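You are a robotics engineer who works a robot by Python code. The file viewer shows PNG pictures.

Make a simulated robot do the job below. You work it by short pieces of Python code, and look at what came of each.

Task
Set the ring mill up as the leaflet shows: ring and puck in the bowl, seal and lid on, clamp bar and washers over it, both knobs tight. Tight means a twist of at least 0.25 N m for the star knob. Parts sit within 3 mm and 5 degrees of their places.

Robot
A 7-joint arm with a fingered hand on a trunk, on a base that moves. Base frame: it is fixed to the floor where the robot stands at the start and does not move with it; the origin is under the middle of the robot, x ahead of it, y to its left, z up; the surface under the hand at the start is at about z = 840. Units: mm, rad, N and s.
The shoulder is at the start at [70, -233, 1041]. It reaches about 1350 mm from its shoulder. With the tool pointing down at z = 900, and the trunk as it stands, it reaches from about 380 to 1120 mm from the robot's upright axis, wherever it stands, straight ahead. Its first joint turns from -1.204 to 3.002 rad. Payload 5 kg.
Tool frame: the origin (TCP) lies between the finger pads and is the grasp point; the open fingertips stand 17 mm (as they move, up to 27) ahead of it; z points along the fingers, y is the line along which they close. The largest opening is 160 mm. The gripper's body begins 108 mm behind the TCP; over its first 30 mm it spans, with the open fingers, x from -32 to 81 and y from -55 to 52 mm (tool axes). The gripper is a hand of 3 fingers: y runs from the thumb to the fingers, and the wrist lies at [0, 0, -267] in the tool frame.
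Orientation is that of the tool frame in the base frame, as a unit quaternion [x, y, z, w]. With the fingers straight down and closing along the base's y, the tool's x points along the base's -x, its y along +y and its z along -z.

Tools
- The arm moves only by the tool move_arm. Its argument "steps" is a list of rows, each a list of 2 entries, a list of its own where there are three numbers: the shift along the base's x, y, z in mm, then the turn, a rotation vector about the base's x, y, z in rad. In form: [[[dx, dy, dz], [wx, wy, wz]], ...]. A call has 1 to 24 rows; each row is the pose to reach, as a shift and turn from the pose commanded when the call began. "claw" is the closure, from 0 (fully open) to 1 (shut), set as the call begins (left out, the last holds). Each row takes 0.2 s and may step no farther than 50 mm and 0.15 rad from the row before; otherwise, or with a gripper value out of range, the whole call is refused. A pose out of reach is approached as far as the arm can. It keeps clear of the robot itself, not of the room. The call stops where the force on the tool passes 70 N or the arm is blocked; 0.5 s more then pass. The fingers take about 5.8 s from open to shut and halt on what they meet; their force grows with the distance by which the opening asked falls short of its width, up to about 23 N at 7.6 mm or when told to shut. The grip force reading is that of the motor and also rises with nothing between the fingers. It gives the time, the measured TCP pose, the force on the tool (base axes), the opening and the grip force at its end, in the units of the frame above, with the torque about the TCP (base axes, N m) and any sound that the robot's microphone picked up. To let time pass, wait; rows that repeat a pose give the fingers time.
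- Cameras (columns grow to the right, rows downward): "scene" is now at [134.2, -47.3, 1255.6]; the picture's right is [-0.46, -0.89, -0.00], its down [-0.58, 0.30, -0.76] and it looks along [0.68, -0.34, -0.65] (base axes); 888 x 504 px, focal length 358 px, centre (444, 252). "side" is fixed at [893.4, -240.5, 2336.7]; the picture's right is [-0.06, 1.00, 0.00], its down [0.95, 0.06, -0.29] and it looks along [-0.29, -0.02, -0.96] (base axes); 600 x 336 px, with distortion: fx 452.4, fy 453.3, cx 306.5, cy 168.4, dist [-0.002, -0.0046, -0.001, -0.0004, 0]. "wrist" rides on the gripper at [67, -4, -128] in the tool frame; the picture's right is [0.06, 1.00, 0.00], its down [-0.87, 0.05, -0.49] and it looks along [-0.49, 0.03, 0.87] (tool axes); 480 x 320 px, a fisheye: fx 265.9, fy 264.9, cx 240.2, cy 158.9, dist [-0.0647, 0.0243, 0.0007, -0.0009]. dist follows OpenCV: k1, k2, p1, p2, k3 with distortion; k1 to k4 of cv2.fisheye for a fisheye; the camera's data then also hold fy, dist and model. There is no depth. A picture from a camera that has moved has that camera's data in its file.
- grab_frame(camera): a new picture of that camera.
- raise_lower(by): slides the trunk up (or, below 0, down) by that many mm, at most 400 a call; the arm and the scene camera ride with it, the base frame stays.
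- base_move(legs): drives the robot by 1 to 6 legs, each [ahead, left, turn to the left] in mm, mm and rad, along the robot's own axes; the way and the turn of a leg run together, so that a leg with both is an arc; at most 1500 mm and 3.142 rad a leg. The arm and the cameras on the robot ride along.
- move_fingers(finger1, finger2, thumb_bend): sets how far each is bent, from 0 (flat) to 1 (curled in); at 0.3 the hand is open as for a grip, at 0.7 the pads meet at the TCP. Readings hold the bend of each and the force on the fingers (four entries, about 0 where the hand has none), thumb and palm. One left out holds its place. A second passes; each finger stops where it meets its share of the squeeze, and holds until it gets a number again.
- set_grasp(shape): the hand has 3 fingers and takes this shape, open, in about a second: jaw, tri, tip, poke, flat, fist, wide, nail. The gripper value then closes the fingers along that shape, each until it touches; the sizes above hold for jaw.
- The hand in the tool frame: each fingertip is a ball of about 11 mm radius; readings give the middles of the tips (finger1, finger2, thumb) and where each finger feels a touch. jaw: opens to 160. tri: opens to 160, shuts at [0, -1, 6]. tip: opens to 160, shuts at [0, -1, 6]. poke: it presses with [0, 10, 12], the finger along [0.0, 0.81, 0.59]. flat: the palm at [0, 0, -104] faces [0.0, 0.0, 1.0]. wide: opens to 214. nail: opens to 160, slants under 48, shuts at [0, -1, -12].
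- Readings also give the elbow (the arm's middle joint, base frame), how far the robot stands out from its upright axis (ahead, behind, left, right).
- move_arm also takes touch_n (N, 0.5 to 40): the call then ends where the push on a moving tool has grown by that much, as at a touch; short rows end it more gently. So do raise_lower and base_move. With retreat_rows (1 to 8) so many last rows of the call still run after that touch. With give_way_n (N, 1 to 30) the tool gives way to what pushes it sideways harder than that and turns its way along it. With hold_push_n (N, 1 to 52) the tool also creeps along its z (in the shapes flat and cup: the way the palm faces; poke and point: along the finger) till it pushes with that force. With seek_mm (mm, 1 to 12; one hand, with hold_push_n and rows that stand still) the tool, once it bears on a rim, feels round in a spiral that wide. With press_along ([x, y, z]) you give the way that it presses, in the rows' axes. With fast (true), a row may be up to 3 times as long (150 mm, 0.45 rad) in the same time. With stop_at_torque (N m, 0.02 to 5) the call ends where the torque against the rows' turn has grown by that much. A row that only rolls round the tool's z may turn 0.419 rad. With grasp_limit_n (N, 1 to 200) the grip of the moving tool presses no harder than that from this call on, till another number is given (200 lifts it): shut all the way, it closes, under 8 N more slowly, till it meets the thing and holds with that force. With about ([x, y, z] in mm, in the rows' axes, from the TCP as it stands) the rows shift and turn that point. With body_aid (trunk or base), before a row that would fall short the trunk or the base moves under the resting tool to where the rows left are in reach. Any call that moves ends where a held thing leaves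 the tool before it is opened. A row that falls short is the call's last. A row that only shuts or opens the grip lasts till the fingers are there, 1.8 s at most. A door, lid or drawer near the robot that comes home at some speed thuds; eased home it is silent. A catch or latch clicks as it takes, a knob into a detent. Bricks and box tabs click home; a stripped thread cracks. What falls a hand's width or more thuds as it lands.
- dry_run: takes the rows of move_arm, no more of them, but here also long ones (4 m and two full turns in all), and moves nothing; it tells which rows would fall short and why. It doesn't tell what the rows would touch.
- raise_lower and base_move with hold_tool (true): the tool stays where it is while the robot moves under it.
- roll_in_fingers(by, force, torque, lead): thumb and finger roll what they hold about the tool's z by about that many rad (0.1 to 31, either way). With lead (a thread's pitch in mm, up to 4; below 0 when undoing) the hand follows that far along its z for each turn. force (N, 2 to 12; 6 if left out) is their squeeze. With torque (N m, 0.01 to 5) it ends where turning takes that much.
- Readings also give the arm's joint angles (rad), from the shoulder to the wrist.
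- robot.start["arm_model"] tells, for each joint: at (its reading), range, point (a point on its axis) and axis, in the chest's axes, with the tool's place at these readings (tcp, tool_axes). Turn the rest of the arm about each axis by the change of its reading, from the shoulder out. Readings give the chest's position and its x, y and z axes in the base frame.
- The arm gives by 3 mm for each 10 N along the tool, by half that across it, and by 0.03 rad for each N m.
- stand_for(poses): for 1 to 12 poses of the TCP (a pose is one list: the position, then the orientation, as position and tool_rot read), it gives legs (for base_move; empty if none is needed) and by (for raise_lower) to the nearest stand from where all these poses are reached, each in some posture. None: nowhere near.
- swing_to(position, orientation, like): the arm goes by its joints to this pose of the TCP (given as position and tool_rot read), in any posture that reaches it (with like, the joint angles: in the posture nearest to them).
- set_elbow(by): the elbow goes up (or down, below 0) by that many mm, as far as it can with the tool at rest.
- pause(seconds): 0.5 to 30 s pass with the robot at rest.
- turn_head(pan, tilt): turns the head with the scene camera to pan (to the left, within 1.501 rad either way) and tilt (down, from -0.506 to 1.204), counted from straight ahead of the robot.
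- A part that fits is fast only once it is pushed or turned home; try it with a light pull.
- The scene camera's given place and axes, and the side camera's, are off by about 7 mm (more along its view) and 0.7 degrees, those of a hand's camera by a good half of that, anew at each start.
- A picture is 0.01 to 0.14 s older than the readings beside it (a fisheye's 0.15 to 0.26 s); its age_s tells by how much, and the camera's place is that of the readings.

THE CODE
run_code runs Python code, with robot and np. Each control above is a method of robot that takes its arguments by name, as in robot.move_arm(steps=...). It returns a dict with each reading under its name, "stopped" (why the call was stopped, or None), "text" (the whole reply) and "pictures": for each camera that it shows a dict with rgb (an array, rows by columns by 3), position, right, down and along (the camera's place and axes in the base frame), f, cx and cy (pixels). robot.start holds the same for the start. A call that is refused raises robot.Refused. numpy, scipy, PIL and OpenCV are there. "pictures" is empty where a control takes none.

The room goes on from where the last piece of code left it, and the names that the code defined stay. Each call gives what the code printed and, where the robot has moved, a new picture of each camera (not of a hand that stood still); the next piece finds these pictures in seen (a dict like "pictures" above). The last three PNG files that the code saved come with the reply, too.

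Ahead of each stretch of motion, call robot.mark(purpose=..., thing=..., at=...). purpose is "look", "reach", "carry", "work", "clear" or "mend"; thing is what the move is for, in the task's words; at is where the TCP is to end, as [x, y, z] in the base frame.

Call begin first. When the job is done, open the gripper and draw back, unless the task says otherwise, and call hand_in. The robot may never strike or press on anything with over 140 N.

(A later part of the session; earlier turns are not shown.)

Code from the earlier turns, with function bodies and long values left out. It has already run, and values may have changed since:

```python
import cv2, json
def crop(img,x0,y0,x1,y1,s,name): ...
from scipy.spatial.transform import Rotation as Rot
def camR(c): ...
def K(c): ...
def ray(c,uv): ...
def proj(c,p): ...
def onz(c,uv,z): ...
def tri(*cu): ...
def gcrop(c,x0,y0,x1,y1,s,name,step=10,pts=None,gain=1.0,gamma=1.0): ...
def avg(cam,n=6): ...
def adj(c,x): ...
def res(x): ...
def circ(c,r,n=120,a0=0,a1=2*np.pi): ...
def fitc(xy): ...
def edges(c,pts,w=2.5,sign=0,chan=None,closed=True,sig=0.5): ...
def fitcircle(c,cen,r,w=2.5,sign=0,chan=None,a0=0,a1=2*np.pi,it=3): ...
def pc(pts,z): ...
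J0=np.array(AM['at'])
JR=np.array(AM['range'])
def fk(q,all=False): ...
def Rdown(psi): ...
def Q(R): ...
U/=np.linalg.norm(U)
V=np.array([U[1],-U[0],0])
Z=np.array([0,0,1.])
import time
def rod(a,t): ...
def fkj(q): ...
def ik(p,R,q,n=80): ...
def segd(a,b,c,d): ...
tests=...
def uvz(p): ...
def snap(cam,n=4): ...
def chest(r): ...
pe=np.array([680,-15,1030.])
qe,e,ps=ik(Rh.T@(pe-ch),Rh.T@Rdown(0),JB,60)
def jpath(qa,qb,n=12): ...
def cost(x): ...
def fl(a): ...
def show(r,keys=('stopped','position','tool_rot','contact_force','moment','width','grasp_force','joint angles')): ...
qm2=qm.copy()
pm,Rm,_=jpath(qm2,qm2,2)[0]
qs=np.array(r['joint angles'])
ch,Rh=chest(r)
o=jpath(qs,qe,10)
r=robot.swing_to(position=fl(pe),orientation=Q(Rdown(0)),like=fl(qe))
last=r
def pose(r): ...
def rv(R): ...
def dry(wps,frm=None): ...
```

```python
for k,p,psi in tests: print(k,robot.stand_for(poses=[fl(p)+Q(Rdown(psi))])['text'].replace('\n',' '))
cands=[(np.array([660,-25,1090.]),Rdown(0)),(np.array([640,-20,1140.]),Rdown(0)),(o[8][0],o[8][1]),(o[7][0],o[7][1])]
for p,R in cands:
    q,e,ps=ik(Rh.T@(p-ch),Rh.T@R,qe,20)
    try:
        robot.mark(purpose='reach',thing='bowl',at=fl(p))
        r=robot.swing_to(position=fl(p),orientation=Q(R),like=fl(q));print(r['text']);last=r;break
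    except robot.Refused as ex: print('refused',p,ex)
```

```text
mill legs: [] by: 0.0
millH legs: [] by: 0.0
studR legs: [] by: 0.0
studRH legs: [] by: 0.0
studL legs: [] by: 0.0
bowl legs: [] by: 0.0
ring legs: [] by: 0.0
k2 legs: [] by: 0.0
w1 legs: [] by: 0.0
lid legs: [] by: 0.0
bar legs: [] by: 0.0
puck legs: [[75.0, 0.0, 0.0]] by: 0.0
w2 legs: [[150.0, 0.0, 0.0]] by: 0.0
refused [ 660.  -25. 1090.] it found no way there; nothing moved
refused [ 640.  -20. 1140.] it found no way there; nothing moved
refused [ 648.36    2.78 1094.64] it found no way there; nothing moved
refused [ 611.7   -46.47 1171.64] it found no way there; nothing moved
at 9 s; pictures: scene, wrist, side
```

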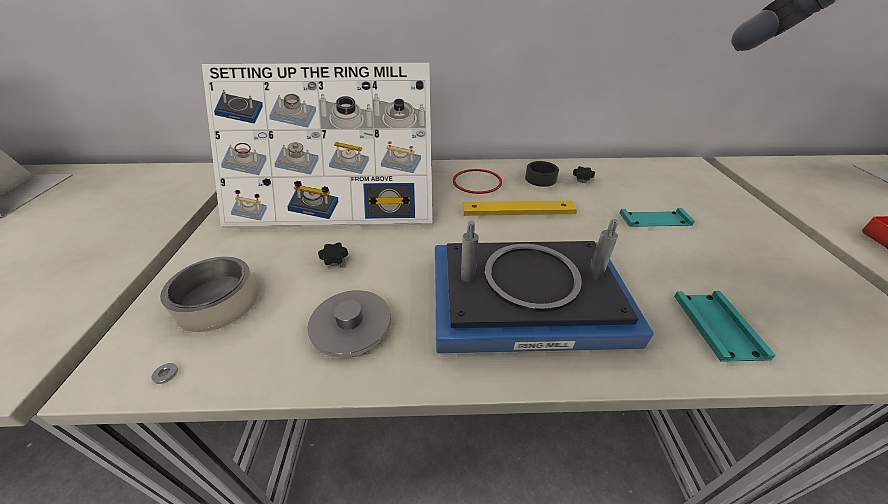

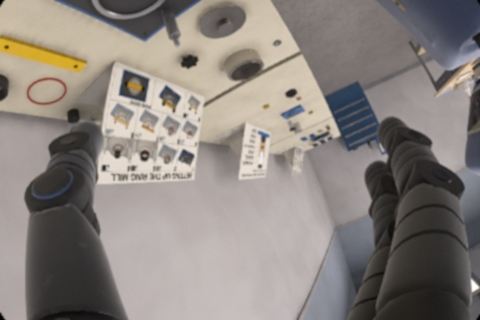

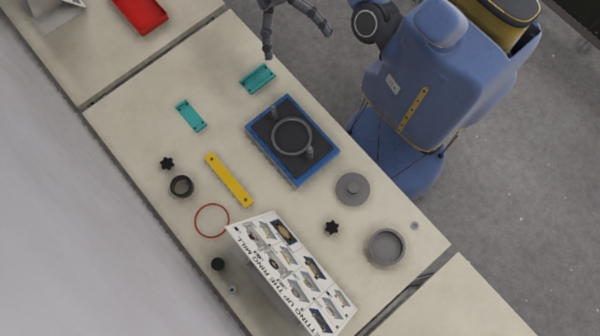

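```python
def dev(qa,qb):
    o=jpath(qa,qb,11);p=np.array([a[0] for a in o]);l=p[0]+(p[-1]-p[0])*np.linspace(0,1,11)[:,None]
    d=(p[-1]-p[0]);t=np.clip((p-p[0])@d/(d@d),0,1)
    return np.linalg.norm(p-l,axis=1).max(),np.linalg.norm(p-p[0]-t[:,None]*d,axis=1).max(),np.degrees(np.arccos(min(-a[1][2,2] for a in o))),p[:,2].min()
print('first swing',dev(J0,qs))
def family(p,R,seed,n=8):
    out=[]
    rng=np.random.default_rng(0)
    for i in range(n):
        q=np.clip(seed+rng.normal(0,.5,7),JR[:,0],JR[:,1])
        for it in range(40):
            pp,RR,J,ps=fkj(q);e=np.r_[(Rh.T@(p-ch)-pp)/400,cv2.Rodrigues(Rh.T@R@RR.T)[0].ravel()];ne=np.linalg.norm(e)
            if ne<1e-3:break
            q=np.clip(q+J.T@np.linalg.solve(J@J.T+1e-3*np.eye(6),e*min(1,.3/ne)),JR[:,0],JR[:,1])
        if ne<2e-3:out.append(q)
    return out
for u_,v_,z_ in [(478,484,1030),(478,400,1150),(400,400,1150),(330,420,1150),(330,420,1250),(300,520,1200),(200,400,1200),(100,420,1200)]:
    for tl in(0,35):
        p=u_*U+v_*V+z_*Z;R=Rot.from_rotvec(V*np.radians(tl)).as_matrix()@Rdown(0)
        fb=family(p,R,qe);fa=family(p,R,qs,5)
        ds=np.array([dev(qs,q) for q in fb])
        print(u_,v_,z_,tl,uvz(R[:,2]),'A',len(fa),'B',len(fb),ds.min(0) if len(fb) else '',ds.max(0) if len(fb) else '')
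```

```text
first swing (np.float64(60.93651278132355), np.float64(27.819514376858127), np.float64(51.24497844472608), np.float64(1189.1437187438007))
478 484 1030 0 [ 0.  0. -1.] A 1 B 8 [ 196.43  147.41   81.91 1030.02] [ 217.14  194.7    87.89 1030.06]
478 484 1030 35 [ 0.57  0.   -0.82] A 1 B 8 [ 194.3   142.22   83.17 1029.99] [ 218.76  159.46   90.87 1030.1 ]
478 400 1150 0 [ 0.  0. -1.] A 0 B 7 [ 205.73  145.68   80.16 1150.04] [ 227.08  159.21   83.1  1150.2 ]
478 400 1150 35 [ 0.57  0.   -0.82] A 1 B 8 [ 198.38  139.86   82.22 1150.01] [ 219.53  154.53   88.35 1150.06]
400 400 1150 0 [ 0.  0. -1.] A 0 B 7 [ 167.57  113.5    77.38 1150.05] [ 187.29  134.99   80.81 1150.28]
400 400 1150 35 [ 0.57  0.   -0.82] A 1 B 8 [ 161.55  108.21   79.13 1150.01] [ 183.22  127.51   86.06 1150.05]
330 420 1150 0 [ 0.  0. -1.] A 0 B 7 [ 139.47   85.89   75.31 1149.6 ] [ 159.63  111.52   79.12 1150.15]
330 420 1150 35 [ 0.57  0.   -0.82] A 1 B 8 [ 132.92   83.38   76.67 1149.95] [ 157.5   105.39   84.47 1150.06]
330 420 1250 0 [ 0.  0. -1.] A 0 B 5 [ 164.64   90.3    75.59 1246.19] [ 174.5   101.99   76.53 1246.19]
330 420 1250 35 [ 0.57  0.   -0.82] A 1 B 8 [ 145.19   90.36   77.51 1246.19] [ 175.92  100.43   84.38 1246.19]
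300 520 1200 0 [ 0.  0. -1.] A 1 B 6 [ 141.65   82.17   76.87 1185.05] [ 166.01  114.68   79.67 1196.93]
300 520 1200 35 [ 0.57  0.   -0.82] A 1 B 8 [ 137.41   81.33   77.98 1200.  ] [ 173.29  114.02   86.42 1200.08]
200 400 1200 0 [ 0.  0. -1.] A 0 B 5 [ 110.02   51.91   70.94 1199.8 ] [ 121.71   59.06   72.74 1200.08]
200 400 1200 35 [ 0.57  0.   -0.82] A 4 B 8 [ 102.77   44.05   71.83 1199.79] [ 120.1    57.71   79.12 1200.24]
100 420 1200 0 [ 0.  0. -1.] A 0 B 5 [  86.75   55.75   68.79 1182.49] [  99.66   64.88   71.03 1187.91]
100 420 1200 35 [ 0.57  0.   -0.82] A 5 B 8 [  90.18   49.4    68.94 1199.77] [ 102.1    54.88   75.48 1200.06]
at 9 s; pictures: none, as the robot has not moved
```

```python
for u_,v_,z_ in [(380,430,1110),(330,420,1130),(250,430,1150),(170,430,1180)]:
    p=u_*U+v_*V+z_*Z;R=Rdown(0)
    q,e,ps=ik(Rh.T@(p-ch),Rh.T@R,qe,30)
    try:
        robot.mark(purpose='reach',thing='bowl',at=fl(p))
        r=robot.swing_to(position=fl(p),orientation=Q(R),like=fl(q));print(r['text']);last=r;break
    except robot.Refused as ex: print('refused',p,ex)
```

```text
refused [ 572.14  -44.26 1110.  ] it found no way there; nothing moved
refused [ 529.28  -71.88 1130.  ] it found no way there; nothing moved
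refused [ 478.79 -134.74 1150.  ] it found no way there; nothing moved
refused [ 421.35 -190.43 1180.  ] it found no way there; nothing moved
at 9 s; pictures: scene, wrist, side
```

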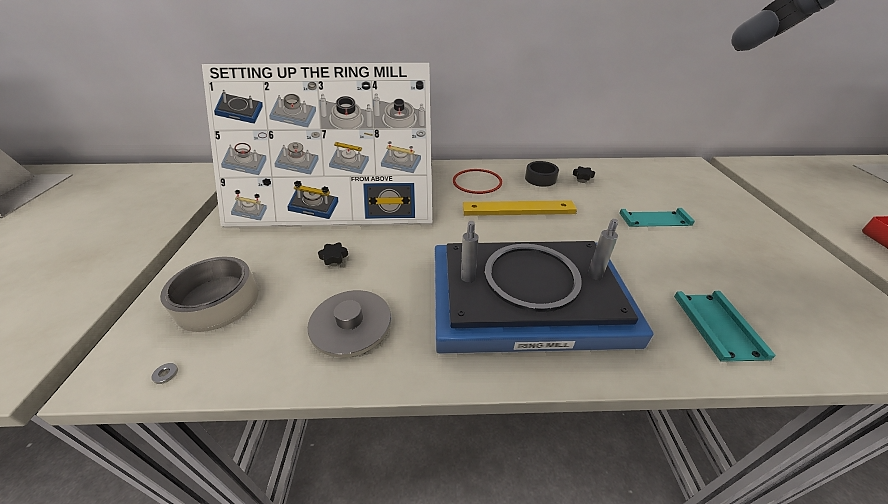

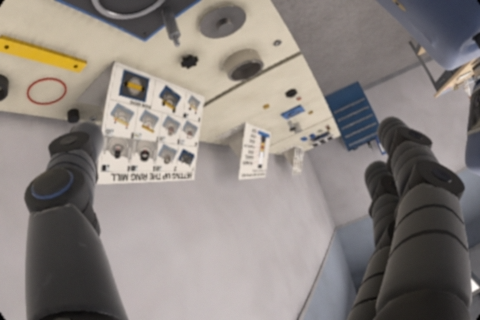

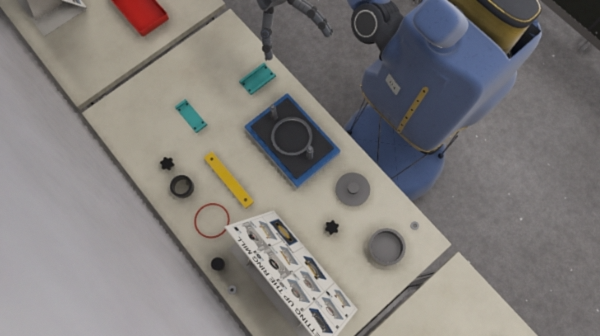

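```python
def selfmotion(q,sgn,n=60,h=0.06):
    p0,R0_,J,ps=fkj(q);out=[];prev=None;q=q.copy()
    for i in range(n):
        _,_,J,ps=fkj(q);nv=np.linalg.svd(J)[2][-1]
        if prev is None:
            if (fkj(q+nv*.01)[3][3,2]-ps[3,2])*sgn<0:nv=-nv
        elif nv@prev<0:nv=-nv
        prev=nv;q=q+h*nv
        for k in range(3):
            pp,RR,J,ps=fkj(q);q=q+np.linalg.pinv(J)@np.r_[(p0-pp)/400,cv2.Rodrigues(R0_@RR.T)[0].ravel()]
        if (q<JR[:,0]).any() or (q>JR[:,1]).any():break
        out.append((q.copy(),uvz(Rh@ps[3]+ch)))
    return out
for q,e in selfmotion(qs,-1)[::5]:print(q,e)
o2=jpath(qm2,qe,8)
for p,R,lk in [(pe,Rdown(0),None),(pe,Rdown(-46),None),(o2[5][0],o2[5][1],qm2+(qe-qm2)*5/7),(o2[5][0],o2[5][1],None)]:
    try:
        robot.mark(purpose='reach',thing='bowl',at=fl(p))
        kw={} if lk is None else dict(like=fl(lk))
        r=robot.swing_to(position=fl(p),orientation=Q(R),**kw);print(r['text']);last=r;break
    except robot.Refused as ex: print('refused',p,ex)
```

```text
[ 0.61  2.07  0.1   2.28 -0.29  1.1   0.97] [-554.72  -87.38 1285.72]
[ 0.55  1.95  0.26  2.28 -0.5   1.09  0.93] [-581.34  -44.   1244.66]
[ 0.43  1.86  0.46  2.27 -0.66  1.08  0.89] [-596.61   -4.19 1213.9 ]
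[ 0.27  1.8   0.68  2.27 -0.77  1.07  0.87] [-604.04   26.52 1193.34]
[ 0.09  1.76  0.9   2.27 -0.85  1.07  0.86] [-607.54   49.58 1179.38]
[-0.1   1.74  1.12  2.27 -0.92  1.06  0.84] [-609.18   68.   1169.02]
[-0.3   1.73  1.34  2.27 -0.97  1.05  0.84] [-609.82   83.99 1160.55]
[-0.49  1.73  1.56  2.27 -1.02  1.05  0.83] [-609.79   99.06 1152.98]
[-0.69  1.74  1.79  2.26 -1.07  1.04  0.82] [-609.15  114.49 1145.64]
[-0.88  1.75  2.01  2.26 -1.12  1.04  0.81] [-607.73  131.64 1137.92]
[-1.07  1.77  2.23  2.26 -1.18  1.03  0.8 ] [-605.02  152.47 1129.16]
refused [ 680.  -15. 1030.] it found no way there; nothing moved
refused [ 680.  -15. 1030.] it found no way there; nothing moved
refused [ 574.4   -36.02 1163.17] it found no way there; nothing moved
refused [ 574.4   -36.02 1163.17] it found no way there; nothing moved
at 9 s; pictures: scene, wrist, side
```

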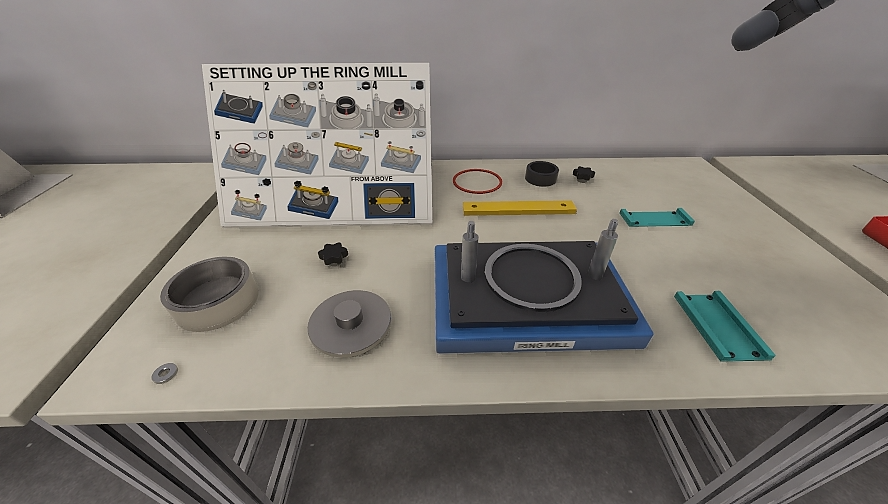

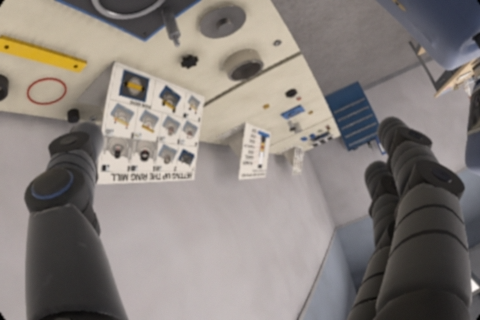

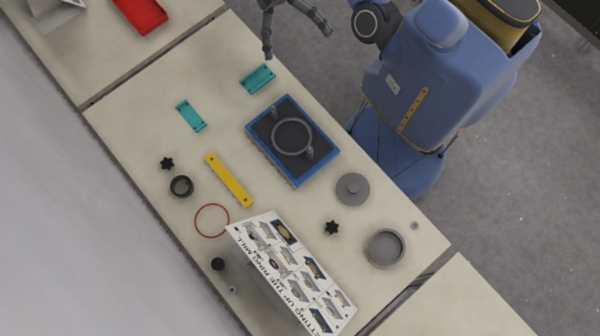

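```python
robot.mark(purpose='look',thing='room for the elbow',at=fl(last['position']))
r=robot.turn_head(pan=-1.45,tilt=0.45);print(r['text']);last=r
```

```text
t: 10.5
position: [201.7, -315.9, 1243.8]
tool_rot: [-0.038, 0.9, 0.229, 0.369]
contact_force: [-0.7, -0.3, 0.4]
moment: [-0.02, 0.0, 0.02]
width: 160.2
grasp_force: 0.1
shape: jaw
bend: [0.3, 0.3, 0.3]
finger forces: [0.0, 0.1, 0.0, 0.0, 0.0, 0.0]
fingertips: [[15.1, 89.5, 5.9], [-15.4, 89.9, 6.2], [0.1, -92.2, 5.1]]
joint angles: [0.614, 2.098, 0.07, 2.281, -0.25, 1.105, 0.983]
elbow: [-456.6, -311.7, 1296.2]
trunk travel left (down, up): [-431.0, 509.0]
robot x, y, heading: [94.0, 142.7, -0.788]
stands out: [496.0, 280.0, 280.0, 826.0]
chest position: [92.4, 142.1, 1040.4]
chest axes: [[0.7047, -0.7095, -0.0008], [0.7095, 0.7047, 0.0053], [-0.0032, -0.0043, 1.0]]
head pan, tilt: [-1.449, 0.45]
at 11 s; pictures: scene, wrist, side
```

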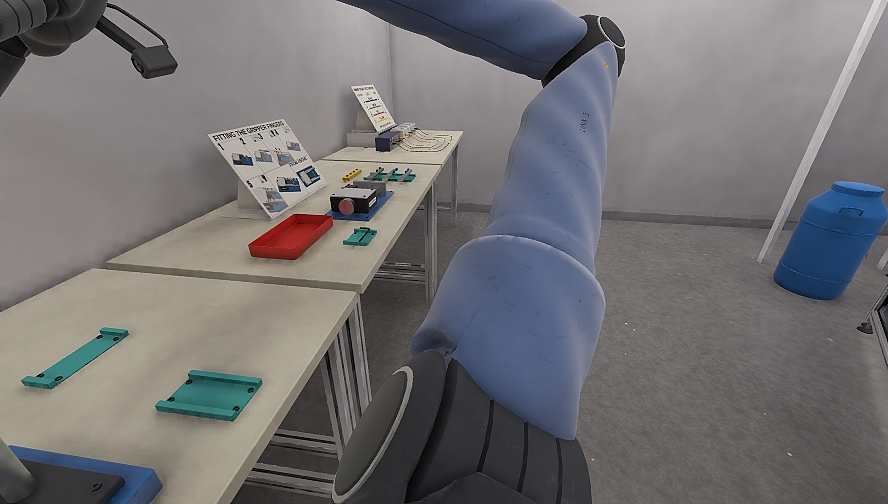

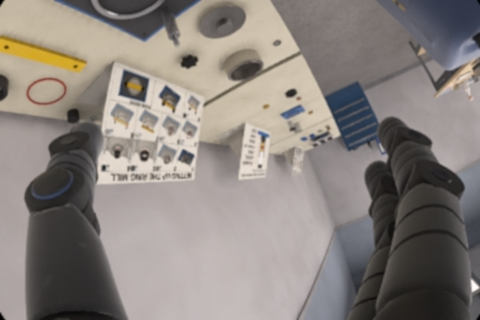

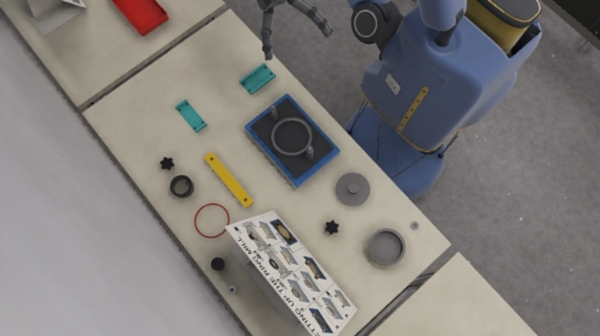

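```python
def dry(wps,frm=None,quiet=False):
    p,R=frm if frm is not None else pose(last)
    t=robot.dry_run(steps=[[fl(np.array(a)-p),fl(rv(b@R.T))] for a,b in wps])['text'].split('\n')[0]
    if not quiet:print(t)
    return t
t0=time.time()
dry([(p,R) for p,R,ps in o[1:]])
rng=np.random.default_rng(1);found=[]
for i in range(60):
    if time.time()-t0>80:break
    q1=rng.uniform(.6,1.5)
    qv=np.array([q1,rng.uniform(1.1,1.5),.75-q1+rng.uniform(-.3,.6),rng.uniform(2.0,2.35),rng.uniform(-1.0,-.2),rng.uniform(.8,1.3),1.0])
    w=[(p,R) for p,R,ps in jpath(qs,qv,5)[1:]+jpath(qv,qe,6)[1:]]
    t=dry(w,quiet=True)
    L=np.linalg.norm(np.diff([pose(last)[0]]+[a for a,b in w],axis=0),axis=1).sum()
    if 'would fall short: row' not in t: found.append((L,qv,w));print('OK',L,qv,min(a[2] for a,b in w),t)
print(i,time.time()-t0,len(found),t)
```

```text
every row is in reach
OK 776.3133760940705 [ 1.06  1.48 -0.48  2.33 -0.75  1.01  1.  ] 1032.2756276350003 every row is in reach
OK 993.1390390049705 [ 1.34  1.26 -0.4   2.01 -0.4   1.07  1.  ] 1032.2756276350003 every row is in reach
OK 847.2226081873537 [ 0.9   1.42 -0.17  2.16 -0.89  1.    1.  ] 1032.2756276350003 every row is in reach
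OK 1070.2849662864826 [ 0.78  1.2   0.34  2.1  -0.61  1.29  1.  ] 1032.2756276350003 every row is in reach
OK 848.9702305558883 [ 1.06  1.15 -0.05  2.27 -0.51  1.26  1.  ] 1032.2756276350003 every row is in reach
OK 1043.289558842562 [ 0.64  1.31  0.23  2.02 -0.49  1.23  1.  ] 1032.2756276350003 every row is in reach
OK 975.919276500568 [ 1.13  1.2   0.07  2.18 -0.59  1.18  1.  ] 1032.2756276350003 every row is in reach
OK 850.6680675702664 [ 0.73  1.43  0.33  2.28 -0.85  1.2   1.  ] 1032.2756276350003 every row is in reach
OK 1141.5090856664945 [ 0.77  1.13  0.45  2.3  -0.3   1.04  1.  ] 1032.2756276350003 every row is in reach
OK 983.1768552171999 [ 0.85  1.1   0.18  2.25 -0.33  0.94  1.  ] 1032.2756276350003 every row is in reach
OK 830.4207055364623 [ 0.79  1.36  0.38  2.34 -0.88  1.04  1.  ] 1032.2756276350003 every row is in reach
OK 959.4217537770303 [ 1.41  1.27 -0.42  2.01 -0.46  1.26  1.  ] 1032.2756276350003 every row is in reach
OK 1053.4877155791305 [ 1.34  1.45 -0.3   2.09 -0.39  0.91  1.  ] 1032.2756276350003 every row is in reach
OK 900.9569086092442 [ 1.22  1.17 -0.42  2.   -0.79  1.01  1.  ] 1032.2756276350003 every row is in reach
OK 775.9887505260281 [ 0.7   1.35  0.1   2.25 -0.48  1.02  1.  ] 1032.2756276350003 every row is in reach
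OK 1027.7372763095034 [ 1.38  1.35 -0.2   2.12 -0.57  0.9   1.  ] 1032.2756276350003 every row is in reach
OK 814.719814908828 [ 1.5   1.2  -0.82  2.03 -0.79  1.18  1.  ] 1032.2756276350003 every row is in reach
OK 803.3772142692251 [ 1.23  1.15 -0.44  2.15 -0.47  1.03  1.  ] 1032.2756276350003 every row is in reach
OK 872.5117502586573 [ 0.7   1.18  0.01  2.11 -0.75  1.09  1.  ] 1032.2756276350003 every row is in reach
OK 828.7524967593148 [ 1.22  1.3  -0.7   2.17 -0.83  0.87  1.  ] 1032.2756276350003 every row is in reach
OK 750.2812476300298 [ 1.06  1.41 -0.34  2.27 -0.58  0.87  1.  ] 1032.2756276350003 every row is in reach
OK 732.4168789106258 [ 1.47  1.26 -0.75  2.3  -0.9   1.17  1.  ] 1032.2756276350003 every row is in reach
OK 788.1933304817769 [ 0.77  1.26 -0.11  2.29 -0.69  1.29  1.  ] 1032.2756276350003 every row is in reach
OK 836.997626334967 [ 1.16  1.38 -0.24  2.11 -0.68  1.27  1.  ] 1032.2756276350003 every row is in reach
OK 1116.516583260952 [ 0.78  1.5   0.35  2.13 -0.49  0.99  1.  ] 1032.2756276350003 every row is in reach
OK 798.2217207675203 [ 0.94  1.3  -0.48  2.17 -0.22  0.94  1.  ] 1032.2756276350003 every row is in reach
OK 764.7766679877809 [ 1.27  1.28 -0.64  2.32 -0.99  0.95  1.  ] 1032.2756276350003 every row is in reach
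OK 997.3291034324359 [ 1.5   1.2  -0.28  2.21 -0.36  1.12  1.  ] 1032.2756276350003 every row is in reach
OK 846.0716470251509 [ 0.93  1.4  -0.45  2.16 -0.7   1.04  1.  ] 1032.2756276350003 every row is in reach
OK 1013.0841086158567 [ 0.71  1.19  0.24  2.14 -0.37  1.1   1.  ] 1032.2756276349999 every row is in reach
OK 986.2621023598375 [ 1.38  1.39 -0.38  2.1  -0.37  0.93  1.  ] 1032.2756276350003 every row is in reach
OK 815.6290981952204 [ 0.67  1.49  0.27  2.27 -0.58  1.11  1.  ] 1032.2756276350003 every row is in reach
OK 929.4926038359434 [ 0.63  1.17  0.43  2.2  -0.87  1.28  1.  ] 1032.2756276349999 every row is in reach
OK 825.7660048745992 [ 0.74  1.3  -0.16  2.25 -0.78  0.87  1.  ] 1032.2756276350003 every row is in reach
OK 816.0442211450156 [ 0.64  1.17 -0.02  2.19 -0.64  1.28  1.  ] 1032.2756276350003 every row is in reach
OK 916.3212543230596 [ 1.46  1.42 -0.4   2.3  -0.25  0.81  1.  ] 1032.2756276350003 every row is in reach
OK 845.215011648371 [ 0.71  1.24 -0.17  2.21 -0.79  0.93  1.  ] 1032.2756276350003 every row is in reach
OK 1007.4603492558633 [ 0.86  1.14  0.26  2.23 -0.51  0.82  1.  ] 1032.2756276350003 every row is in reach
OK 915.0597216741555 [ 0.99  1.37 -0.4   2.13 -0.98  0.84  1.  ] 1032.2756276350003 every row is in reach
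OK 769.6508567895135 [ 0.79  1.27  0.07  2.31 -0.75  0.81  1.  ] 1032.2756276350003 every row is in reach
OK 692.9790563353149 [ 1.34  1.12 -0.81  2.34 -0.4   0.97  1.  ] 1032.2756276350003 every row is in reach
OK 775.0287825306069 [ 0.72  1.25  0.04  2.31 -0.66  0.84  1.  ] 1032.2756276350003 every row is in reach
OK 920.5898260668695 [ 1.43  1.35 -0.88  2.04 -0.63  0.85  1.  ] 1032.2756276350003 every row is in reach
OK 730.2000719975175 [ 1.17  1.35 -0.69  2.28 -0.37  1.26  1.  ] 1032.2756276350003 every row is in reach
OK 883.8412975685269 [ 1.2   1.38 -0.61  2.01 -0.95  1.28  1.  ] 1032.2756276350003 every row is in reach
OK 805.5759365771321 [ 1.18  1.48 -0.42  2.26 -0.95  0.88  1.  ] 1032.2756276350003 every row is in reach
OK 840.2585026862012 [ 0.85  1.32  0.1   2.17 -0.66  1.09  1.  ] 1032.2756276350003 every row is in reach
OK 735.0829376948378 [ 1.16  1.2  -0.35  2.33 -0.48  1.09  1.  ] 1032.2756276350003 every row is in reach
OK 1087.8721715193758 [ 0.66  1.12 -0.02  2.05 -0.21  0.8   1.  ] 1032.2756276350003 every row is in reach
OK 1026.3597596718243 [ 0.93  1.12  0.1   2.02 -0.95  0.84  1.  ] 1032.2756276350003 every row is in reach
OK 1046.430352544049 [ 0.84  1.33  0.33  2.09 -0.77  1.21  1.  ] 1032.2756276350003 every row is in reach
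OK 831.3836078495963 [ 0.78  1.2   0.12  2.18 -0.62  1.07  1.  ] 1032.2756276350003 every row is in reach
OK 835.8911283296143 [ 0.76  1.29  0.03  2.22 -0.6   0.82  1.  ] 1032.2756276350003 every row is in reach
59 26.45290207862854 53 every row is in reach
at 11 s; pictures: scene, wrist, side
```

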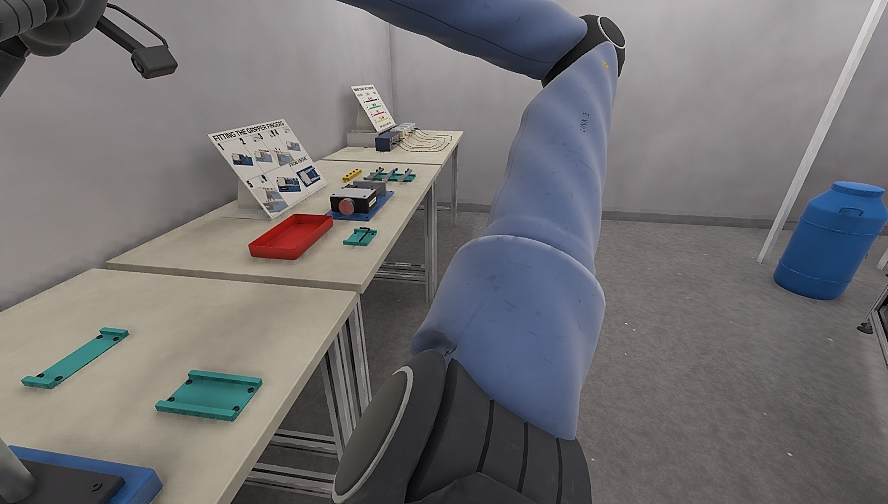

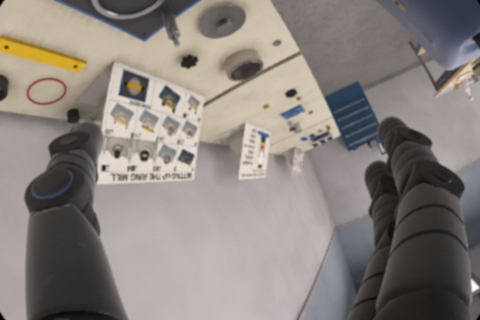

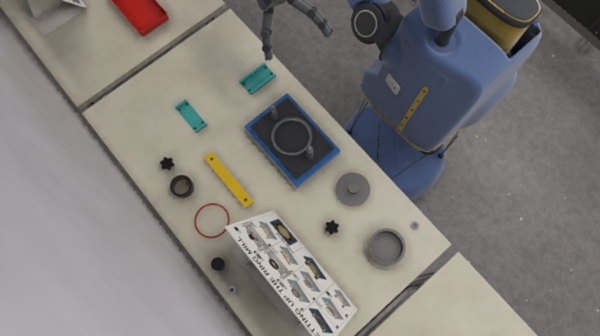

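```python
from scipy.spatial.transform import Slerp
from scipy.ndimage import gaussian_filter1d
CMD=[pm.copy(),Rm.copy()]
def plan(wps,step=40,astep=0.13,blend=25,ease=True,start=None):
    p0,Ra=start if start is not None else CMD
    ps=[np.array(p0,float)];Rs=[Ra]
    for w in wps:
        if isinstance(w,tuple) and len(w)==2: ps.append(np.array(w[0],float));Rs.append(w[1])
        else: ps.append(np.array(w,float));Rs.append(Rs[-1])
    ps=np.array(ps);k=step/astep
    seg=[max(np.linalg.norm(ps[i+1]-ps[i]),k*np.linalg.norm(rv(Rs[i+1]@Rs[i].T)),1e-3) for i in range(len(ps)-1)]
    s=np.r_[0,np.cumsum(seg)];L=s[-1];N=600;t=np.linspace(0,L,N)
    Pp=np.c_[[np.interp(t,s,ps[:,j]) for j in range(3)]].T
    if blend and len(ps)>2:
        ext=np.r_[2*Pp[0]-Pp[:0:-1],Pp,2*Pp[-1]-Pp[-2::-1]]
        Pp=gaussian_filter1d(ext,blend/L*N,axis=0)[N-1:2*N-1]
    n=max(1,int(np.ceil(L/step)))
    while True:
        w=np.ones(n)
        if ease and n>=3: w[0]=.5;w[-1]=.4
        if ease and n>=6: w[1]=.85;w[-2]=.75
        if L/w.sum()<=step+1e-9:break
        n+=1
    tt=np.minimum(np.cumsum(w)/w.sum()*L,L)
    sl=Slerp(s,Rot.from_matrix(np.array(Rs)))
    return [(np.array([np.interp(x,t,Pp[:,j]) for j in range(3)]),sl(x).as_matrix()) for x in tt]
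def run(path,**kw):
    global last
    for i in range(0,len(path),24):
        part=path[i:i+24]
        r=robot.move_arm(steps=[[fl(p-CMD[0]),fl(rv(R@CMD[1].T))] for p,R in part],**kw);last=r
        if r['stopped'] or 'hold_push_n' in kw or 'give_way_n' in kw or np.linalg.norm(np.array(r['position'])-part[-1][0])>12:
            CMD[0]=np.array(r['position'],float)
            i0=int(np.argmin([np.linalg.norm(p-CMD[0])+300*np.linalg.norm(rv(R@pose(r)[1].T)) for p,R in part]))
            CMD[1]=part[i0][1] if np.linalg.norm(rv(part[i0][1]@pose(r)[1].T))<.02 else pose(r)[1]
            return r
        CMD[0],CMD[1]=part[-1][0].copy(),part[-1][1].copy()
    return r
def show(r=None,more=()):
    r=r or last;p,R=pose(r)
    print('stop:',r['stopped'],'| p',p,'cmd',CMD[0],'psi %.1f'%np.degrees(np.arctan2(-R[0,1],R[1,1])),'z',np.round(R[:,2],3).tolist(),'| F',r['contact_force'],'M',r['moment'],'w',r['width'],'g',r['grasp_force'],'| q',r['joint angles'],'chest z',r['chest position'][2],*[(k,r.get(k)) for k in more])
    known={'stopped','text','pictures','t','position','tool_rot','contact_force','moment','width','grasp_force','shape','bend','finger forces','fingertips','joint angles','elbow','trunk travel left (down, up)','robot x, y, heading','stands out','chest position','chest axes','head pan, tilt'}
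    ex={k:v for k,v in r.items() if k not in known}
    if ex:print('   ',ex)
qv=np.array([1.17,1.28,-.55,2.29,-.5,1.05,1.0])
w1=[(p,R) for p,R,ps in jpath(qs,qv,5)[1:]];w2=[(p,R) for p,R,ps in jpath(qv,qe,6)[1:-1]]+[(pe,Rdown(0))]
path=plan(w1+w2,step=45,astep=.11,blend=10);print(len(path))
for p,R in path:print(uvz(p),uvz(p-267*R[:,2]))
t=dry(path)
if t.startswith('every'):
    robot.mark(purpose='reach',thing='bowl',at=fl(pe))
    robot.turn_head(pan=-0.05,tilt=0.68)
    r=run(path[:9]);show(r);print(uvz(r['elbow']))
    if not r['stopped'] and r['joint angles'][1]<1.5 and r['elbow'][2]>990:
        r=run(path[9:]);show(r);print(uvz(r['elbow']))
```

```text
25
[ -78.58  368.93 1240.09] [-293.57  336.34 1395.02]
[ -85.56  371.8  1233.56] [-313.77  345.95 1369.73]
[ -84.2   378.09 1222.73] [-324.83  365.98 1337.79]
[ -75.63  385.67 1210.33] [-325.44  390.57 1304.46]
[ -52.28  391.75 1198.4 ] [-305.57  421.06 1277.6 ]
[ -21.17  394.19 1187.81] [-273.25  449.58 1256.21]
[  16.61  393.94 1179.37] [-229.55  476.85 1241.21]
[  56.7   407.11 1185.37] [-182.98  506.59 1248.2 ]
[  97.24  422.8  1194.09] [-135.27  537.36 1258.19]
[ 139.7   430.97 1198.31] [ -84.28  557.19 1270.33]
[ 184.03  431.88 1198.18] [ -29.74  566.61 1284.45]
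[ 228.35  432.77 1198.02] [  26.08  575.75 1297.68]
[ 270.94  430.17 1190.69] [  81.29  576.05 1309.18]
[ 312.13  424.77 1177.59] [ 137.19  568.99 1318.61]
[ 353.3   419.37 1164.48] [ 195.36  561.35 1326.3 ]
[ 384.37  417.38 1148.81] [ 242.47  552.08 1330.49]
[ 405.38  418.76 1130.58] [ 278.59  541.15 1331.16]
[ 426.37  420.15 1112.34] [ 316.66  529.73 1329.7 ]
[ 447.33  421.57 1094.12] [ 356.46  518.   1325.93]
[ 458.99  429.61 1079.47] [ 385.07  509.23 1323.37]
[ 463.53  442.73 1067.55] [ 405.46  502.79 1321.14]
[ 468.07  455.85 1055.63] [ 427.24  496.43 1316.35]
[ 472.6   468.97 1043.71] [ 450.21  490.37 1308.91]
[ 476.    478.82 1034.77] [ 468.09  486.16 1301.55]
[ 477.81  484.06 1030.  ] [ 477.81  484.06 1297.  ]
Traceback (most recent call last):
  File "code23", line 50, in <module>
    t=dry(path)
  File "code22", line 4, in dry
    t=robot.dry_run(steps=[[fl(np.array(a)-p),fl(rv(b@R.T))] for a,b in wps])['text'].split('\n')[0]
      ~~~~~~~~~~~~~^^^^^^^^^^^^^^^^^^^^^^^^^^^^^^^^^^^^^^^^^^^^^^^^^^^^^^^^^^
Refused: the rows must be a list of 1 to 24 entries
at 11 s; pictures: none, as the robot has not moved
```

```python
path=plan(w1+w2,step=46,astep=.125,blend=10);print(len(path))
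t=dry(path)
if t.startswith('every'):
    robot.mark(purpose='reach',thing='bowl',at=fl(pe))
    robot.turn_head(pan=-0.05,tilt=0.68)
    r=run(path[:9]);show(r);print(uvz(r['elbow']))
    if not r['stopped'] and r['joint angles'][1]<1.5 and r['elbow'][2]>990:
        r=run(path[9:]);show(r);print(uvz(r['elbow']))
```

```text
23
every row is in reach
stop: None | p [ 395.3 -215.2 1196.6] cmd [ 394.22 -217.71 1198.27] psi 55.5 z [0.28, 0.925, -0.256] | F [-0.3, -0.3, -0.3] M [-0.01, -0.01, 0.04] w 160.2 g 0.0 | q [-0.476, 2.281, 0.599, 2.175, 0.667, 0.983, 1.405] chest z 1041.3
    {"joints allow a turn about the tool's z of": [1.571, -4.363]}
[-470.07  245.28 1366.9 ]
at 17 s; pictures: scene, wrist, side
```

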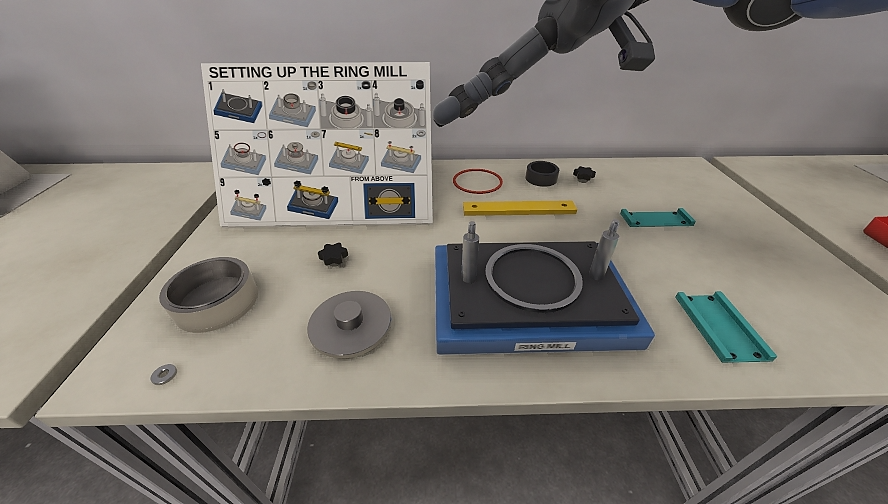

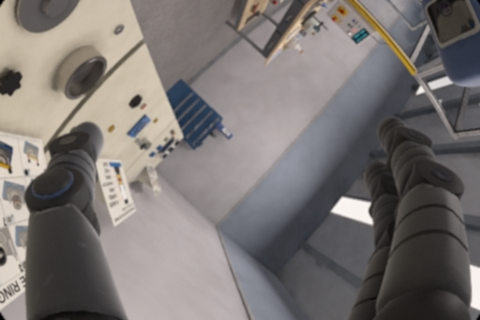

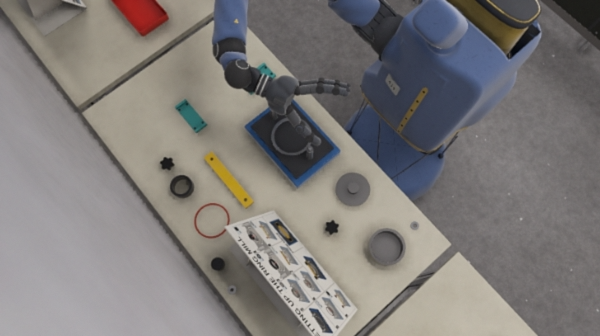

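```python
W4=snap('wrist');S4=snap('scene');R4=dict(last)
dry(path[9:])
qs=np.array(last['joint angles']);ch,Rh=chest(last)
t0=time.time();rng=np.random.default_rng(2);found=[]
for i in range(70):
    if time.time()-t0>80:break
    q1=rng.uniform(.6,1.7)
    qv=np.array([q1,rng.uniform(.7,1.5),.75-q1+rng.uniform(-.4,.4),rng.uniform(2.0,2.4),rng.uniform(-1.0,.2),rng.uniform(.7,1.2),rng.uniform(1,1.3)])
    w=[(p,R) for p,R,ps in jpath(qv,qe,6)[:-1]]+[(pe,Rdown(0))]
    try:t=dry(plan(w,step=46,astep=.13,blend=10),quiet=True)
    except robot.Refused: continue
    L=np.linalg.norm(np.diff([pose(last)[0]]+[a for a,b in w],axis=0),axis=1).sum()
    found.append((L,t.startswith('every'),qv,w))
found.sort(key=lambda a:a[0])
for f in found[:50]:print(round(f[0]),f[1],f[2],uvz(f[3][0][0]))
```

```text
would fall short: row 5, 6, 7, 8, 9, 10, 11, 12, 13, 14 (row 5: joint 2 at its end (1 is at the shoulder); short by 18.0 mm and 0.052 rad; another posture of the arm reaches the last pose; with body_aid the robot looks for a place from which the rows are in reach)
424 False [ 1.67  0.91 -1.11  2.17 -0.65  1.03  1.29] [ 171.42  418.05 1147.31]
466 False [ 1.6   0.89 -1.11  2.23 -0.76  0.97  1.28] [ 179.57  396.75 1078.87]
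486 False [ 1.65  0.84 -1.18  2.17 -0.28  1.19  1.29] [ 185.02  354.04 1179.15]
488 False [ 1.31  0.72 -0.89  2.16 -0.86  0.93  1.26] [ 229.21  414.69 1064.45]
508 False [ 1.51  1.07 -0.93  2.17 -0.68  1.07  1.02] [  92.97  441.56 1153.7 ]
510 False [ 1.69  0.9  -0.86  2.17 -0.72  0.73  1.05] [ 190.74  445.86 1264.01]
521 False [ 1.67  0.98 -0.78  2.29 -0.68  0.71  1.27] [ 169.35  394.12 1258.1 ]
526 False [ 1.28  0.77 -0.72  2.25 -0.54  0.92  1.24] [ 202.37  368.94 1185.7 ]
550 False [ 1.09  0.95 -0.7   2.16 -0.56  0.96  1.  ] [ 126.42  478.84 1114.69]
580 False [ 1.66  0.75 -1.14  2.23 -0.08  0.73  1.06] [ 286.9   350.09 1267.32]
601 False [ 0.92  0.96 -0.42  2.3  -0.78  0.85  1.02] [ 110.21  433.3  1085.41]
609 False [ 1.36  1.07 -0.76  2.35 -0.76  1.1   1.19] [  85.58  339.37 1101.53]
611 False [ 1.22  0.86 -0.83  2.13 -0.11  0.71  1.01] [ 187.08  510.92 1254.93]
613 False [ 1.53  1.23 -1.    2.32 -0.56  1.15  1.1 ] [  54.02  358.45 1117.7 ]
628 False [ 0.84  1.06 -0.37  2.37 -0.22  0.75  1.06] [  87.81  406.98 1210.73]
636 False [ 1.28  0.8  -0.78  2.31 -0.14  0.93  1.08] [ 182.3   313.35 1240.11]
652 False [ 1.47  0.73 -1.11  2.36  0.07  0.79  1.28] [ 250.74  268.03 1229.28]
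655 False [ 1.43  0.99 -0.56  2.09 -0.97  0.86  1.23] [  67.33  499.48 1249.32]
660 False [ 1.65  1.32 -1.19  2.33  0.1   1.11  1.1 ] [  44.56  335.2  1219.51]
669 False [ 1.51  1.   -0.95  2.01 -0.19  0.99  1.25] [ 110.77  514.96 1299.56]
687 False [ 1.2   1.24 -0.74  2.24 -0.83  0.85  1.11] [  28.86  485.47 1044.62]
689 False [ 1.63  1.19 -1.16  2.1  -0.81  0.79  1.09] [  33.6   571.69 1087.57]
689 False [ 1.38  0.98 -0.64  2.03 -0.63  1.06  1.03] [  70.22  484.18 1280.54]
703 False [ 1.2   0.95 -0.49  2.29 -0.34  1.02  1.15] [  96.28  338.29 1263.09]
721 False [ 0.61  0.94 -0.26  2.33 -0.87  0.73  1.29] [100.25 450.16 999.29]
724 False [ 1.59  0.86 -1.06  2.32  0.16  1.12  1.16] [ 148.91  244.12 1250.94]
736 False [ 1.37  0.77 -0.64  2.24 -0.25  1.05  1.27] [ 149.68  306.96 1299.63]
741 False [ 1.18  1.04 -0.3   2.37 -0.58  1.02  1.07] [  67.74  307.44 1230.5 ]
742 False [ 1.4   1.43 -0.83  2.29 -0.72  0.74  1.22] [ -22.48  500.64 1111.76]
761 False [ 1.32  1.41 -0.62  2.25 -0.69  0.84  1.14] [ -28.74  476.77 1186.39]
768 False [ 0.7   1.28 -0.26  2.35 -0.51  1.09  1.02] [   7.71  376.11 1096.62]
803 False [ 1.5   0.79 -0.38  2.38 -0.71  1.02  1.11] [ 125.15  229.55 1267.83]
816 False [ 0.84  1.41 -0.25  2.38 -0.87  0.91  1.13] [ -29.41  408.74 1058.1 ]
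820 False [ 1.05  1.11 -0.22  2.34 -0.47  1.15  1.18] [  22.37  306.4  1229.23]
831 False [ 0.94  1.29 -0.09  2.28 -0.88  0.97  1.3 ] [ -39.28  419.18 1185.87]
854 False [ 1.51  1.1  -0.61  2.14 -0.37  0.81  1.03] [  62.65  428.98 1397.9 ]
889 False [ 1.25  1.31 -0.58  2.08 -0.79  0.79  1.18] [ -63.12  572.88 1196.63]
914 False [ 0.65  1.41  0.15  2.29 -0.77  0.97  1.09] [ -67.7   417.15 1185.71]
962 False [ 1.55  0.9  -0.47  2.16 -0.37  0.86  1.3 ] [ 100.15  318.48 1444.04]
at 17 s; pictures: scene, wrist, side
```

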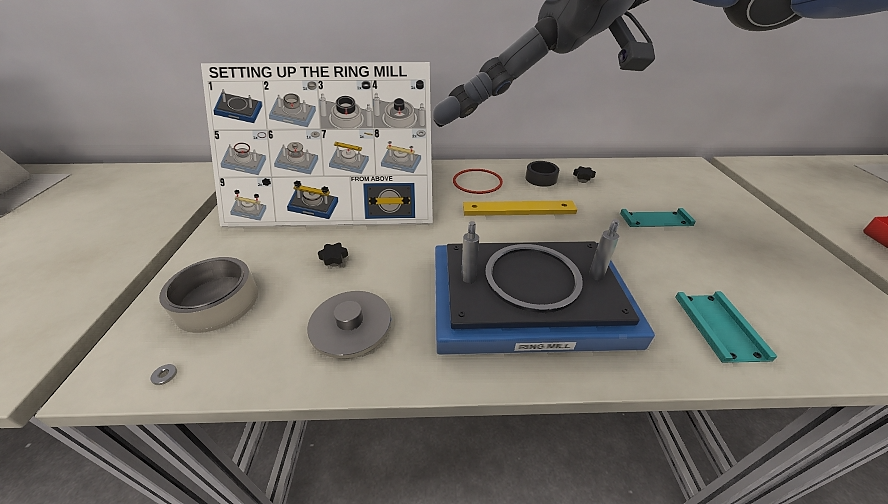

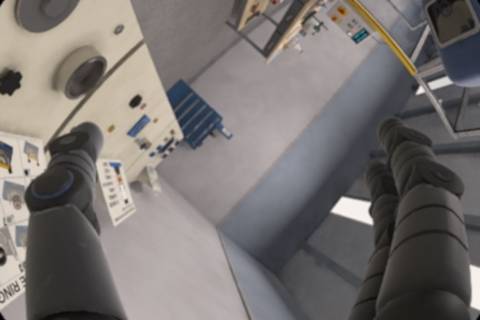

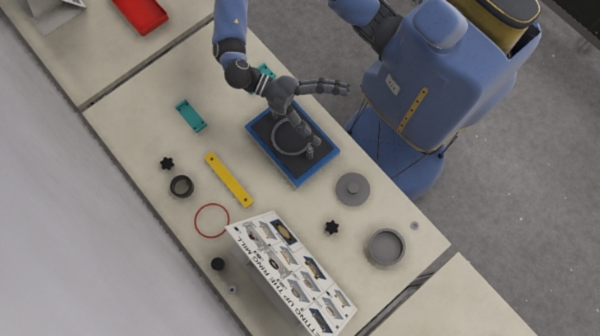

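```python
print(dev(qs,qe))
for p,R,ps in jpath(qs,qe,8):print(uvz(p),uvz(R[:,2]),'elb',uvz(ps[3]),'wr',uvz(ps[5]))
t0=time.time();rng=np.random.default_rng(3);found=[]
for i in range(150):
    if time.time()-t0>90:break
    q1=rng.uniform(-.2,1.4)
    qv=np.array([q1,rng.uniform(1.25,1.7),.7-q1+rng.uniform(-.4,.3),rng.uniform(2.1,2.42),rng.uniform(-.7,.4),rng.uniform(.6,1.2),rng.uniform(1.1,1.4)])
    w=[(p,R) for p,R,ps in jpath(qv,qe,6)[:-1]]+[(pe,Rdown(0))]
    if min(a[2] for a,b in w[:4])<1120:continue
    try:t=dry(plan(w,step=48,astep=.14,blend=10),quiet=True)
    except robot.Refused: continue
    L=np.linalg.norm(np.diff([pose(last)[0]]+[a for a,b in w],axis=0),axis=1).sum()
    found.append((L,t.startswith('every'),qv,w))
found.sort(key=lambda a:a[0])
for f in found[:50]:print(round(f[0]),f[1],f[2],uvz(f[3][0][0]))
```

```text
(np.float64(436.986196753339), np.float64(327.7500473988228), np.float64(105.30616073734102), np.float64(1031.7805745049998))
[ 139.78  426.16 1199.78] [ 0.84 -0.47 -0.26] elb [-470.18  242.56 1367.43] wr [ -85.28  551.2  1269.41]
[ -44.15  506.37 1253.57] [ 0.99 -0.05 -0.13] elb [-580.97   88.1  1250.26] wr [-308.29  520.73 1287.62]
[-154.13  554.81 1241.35] [0.99 0.1  0.12] elb [-621.94   72.77 1065.04] wr [-417.34  526.93 1208.53]
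[ -98.35  615.7  1216.27] [ 0.96 -0.    0.27] elb [-587.08  202.2   933.23] wr [-355.05  616.76 1143.9 ]
[ 106.65  627.31 1231.42] [ 0.94 -0.28  0.19] elb [-483.07  393.52  943.36] wr [-144.49  702.31 1182.02]
[ 345.82  539.58 1222.53] [ 0.83 -0.53 -0.2 ] elb [-327.15  527.28 1097.82] wr [ 125.35  680.28 1274.79]
[ 488.44  448.75 1122.65] [ 0.51 -0.46 -0.73] elb [-142.61  519.95 1314.82] wr [ 352.83  571.52 1316.75]
[ 479.43  483.31 1031.78] [-0. -0. -1.] elb [  46.38  370.44 1480.55] wr [ 479.5   483.38 1298.5 ]
582 False [ 1.31  1.28 -0.76  2.35 -0.27  0.88  1.2 ] [  69.76  393.15 1200.9 ]
647 False [ 1.36  1.38 -0.84  2.39 -0.06  0.88  1.33] [  51.35  361.68 1224.25]
718 False [ 1.22  1.26 -0.83  2.19  0.12  0.96  1.22] [  22.61  453.89 1253.41]
725 False [ 1.13  1.32 -0.31  2.38 -0.46  0.79  1.27] [  35.34  379.46 1250.75]
750 False [ 1.35  1.39 -0.97  2.37  0.33  0.99  1.39] [  20.32  329.44 1251.68]
761 False [ 1.28  1.46 -0.84  2.25 -0.27  1.17  1.19] [ -32.98  406.18 1157.85]
769 False [ 0.62  1.4  -0.01  2.4  -0.49  0.69  1.1 ] [   2.1   446.23 1162.95]
775 False [ 1.34  1.43 -0.84  2.28  0.02  1.15  1.28] [ -13.32  359.23 1225.81]
804 False [ 1.33  1.57 -0.66  2.31 -0.45  0.9   1.13] [ -47.37  425.33 1208.58]
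821 False [ 1.18  1.44 -0.37  2.35 -0.67  1.13  1.13] [ -28.98  339.12 1180.34]
836 False [ 0.64  1.29 -0.28  2.29  0.11  0.98  1.32] [ -15.56  412.64 1216.55]
837 False [ 0.57  1.4  -0.09  2.28 -0.35  0.97  1.27] [ -32.09  438.27 1161.46]
843 False [ 0.81  1.59 -0.46  2.41  0.35  0.85  1.24] [  -8.07  351.2  1255.77]
845 False [ 1.2   1.29 -0.24  2.38 -0.44  1.03  1.1 ] [  20.13  295.   1265.77]
846 False [ 1.05  1.69 -0.41  2.41 -0.01  0.83  1.24] [ -12.13  352.87 1265.27]
858 False [ 0.46  1.63 -0.01  2.35 -0.29  1.02  1.34] [ -30.82  393.17 1139.7 ]
864 False [ 1.12  1.49 -0.34  2.3  -0.35  1.04  1.22] [ -33.    361.68 1258.85]
865 False [ 1.34  1.57 -0.89  2.27  0.08  0.63  1.3 ] [ -50.57  491.82 1288.62]
867 False [ 0.44  1.37  0.13  2.31 -0.52  0.89  1.3 ] [ -37.34  443.95 1150.6 ]
873 False [ 1.11  1.4  -0.74  2.15  0.21  1.14  1.16] [ -56.99  441.5  1242.71]
880 False [ 0.56  1.36 -0.05  2.24 -0.36  0.88  1.22] [ -45.93  484.48 1182.85]
896 False [ 0.93  1.41 -0.49  2.1  -0.41  1.16  1.11] [ -82.84  491.13 1157.34]
900 False [ 0.81  1.38  0.01  2.33 -0.46  1.1   1.3 ] [ -31.5   339.12 1232.58]
904 False [ 0.84  1.52 -0.36  2.19 -0.55  1.    1.32] [ -88.15  488.02 1131.22]
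912 False [ 1.19  1.47 -0.43  2.35  0.    1.04  1.26] [  -8.69  296.9  1297.03]
936 False [ 1.22  1.35 -0.54  2.15 -0.02  1.14  1.36] [ -46.9   391.38 1320.06]
952 False [ 1.39  1.58 -0.79  2.16 -0.57  0.85  1.3 ] [-119.91  519.53 1197.2 ]
at 17 s; pictures: scene, wrist, side
```

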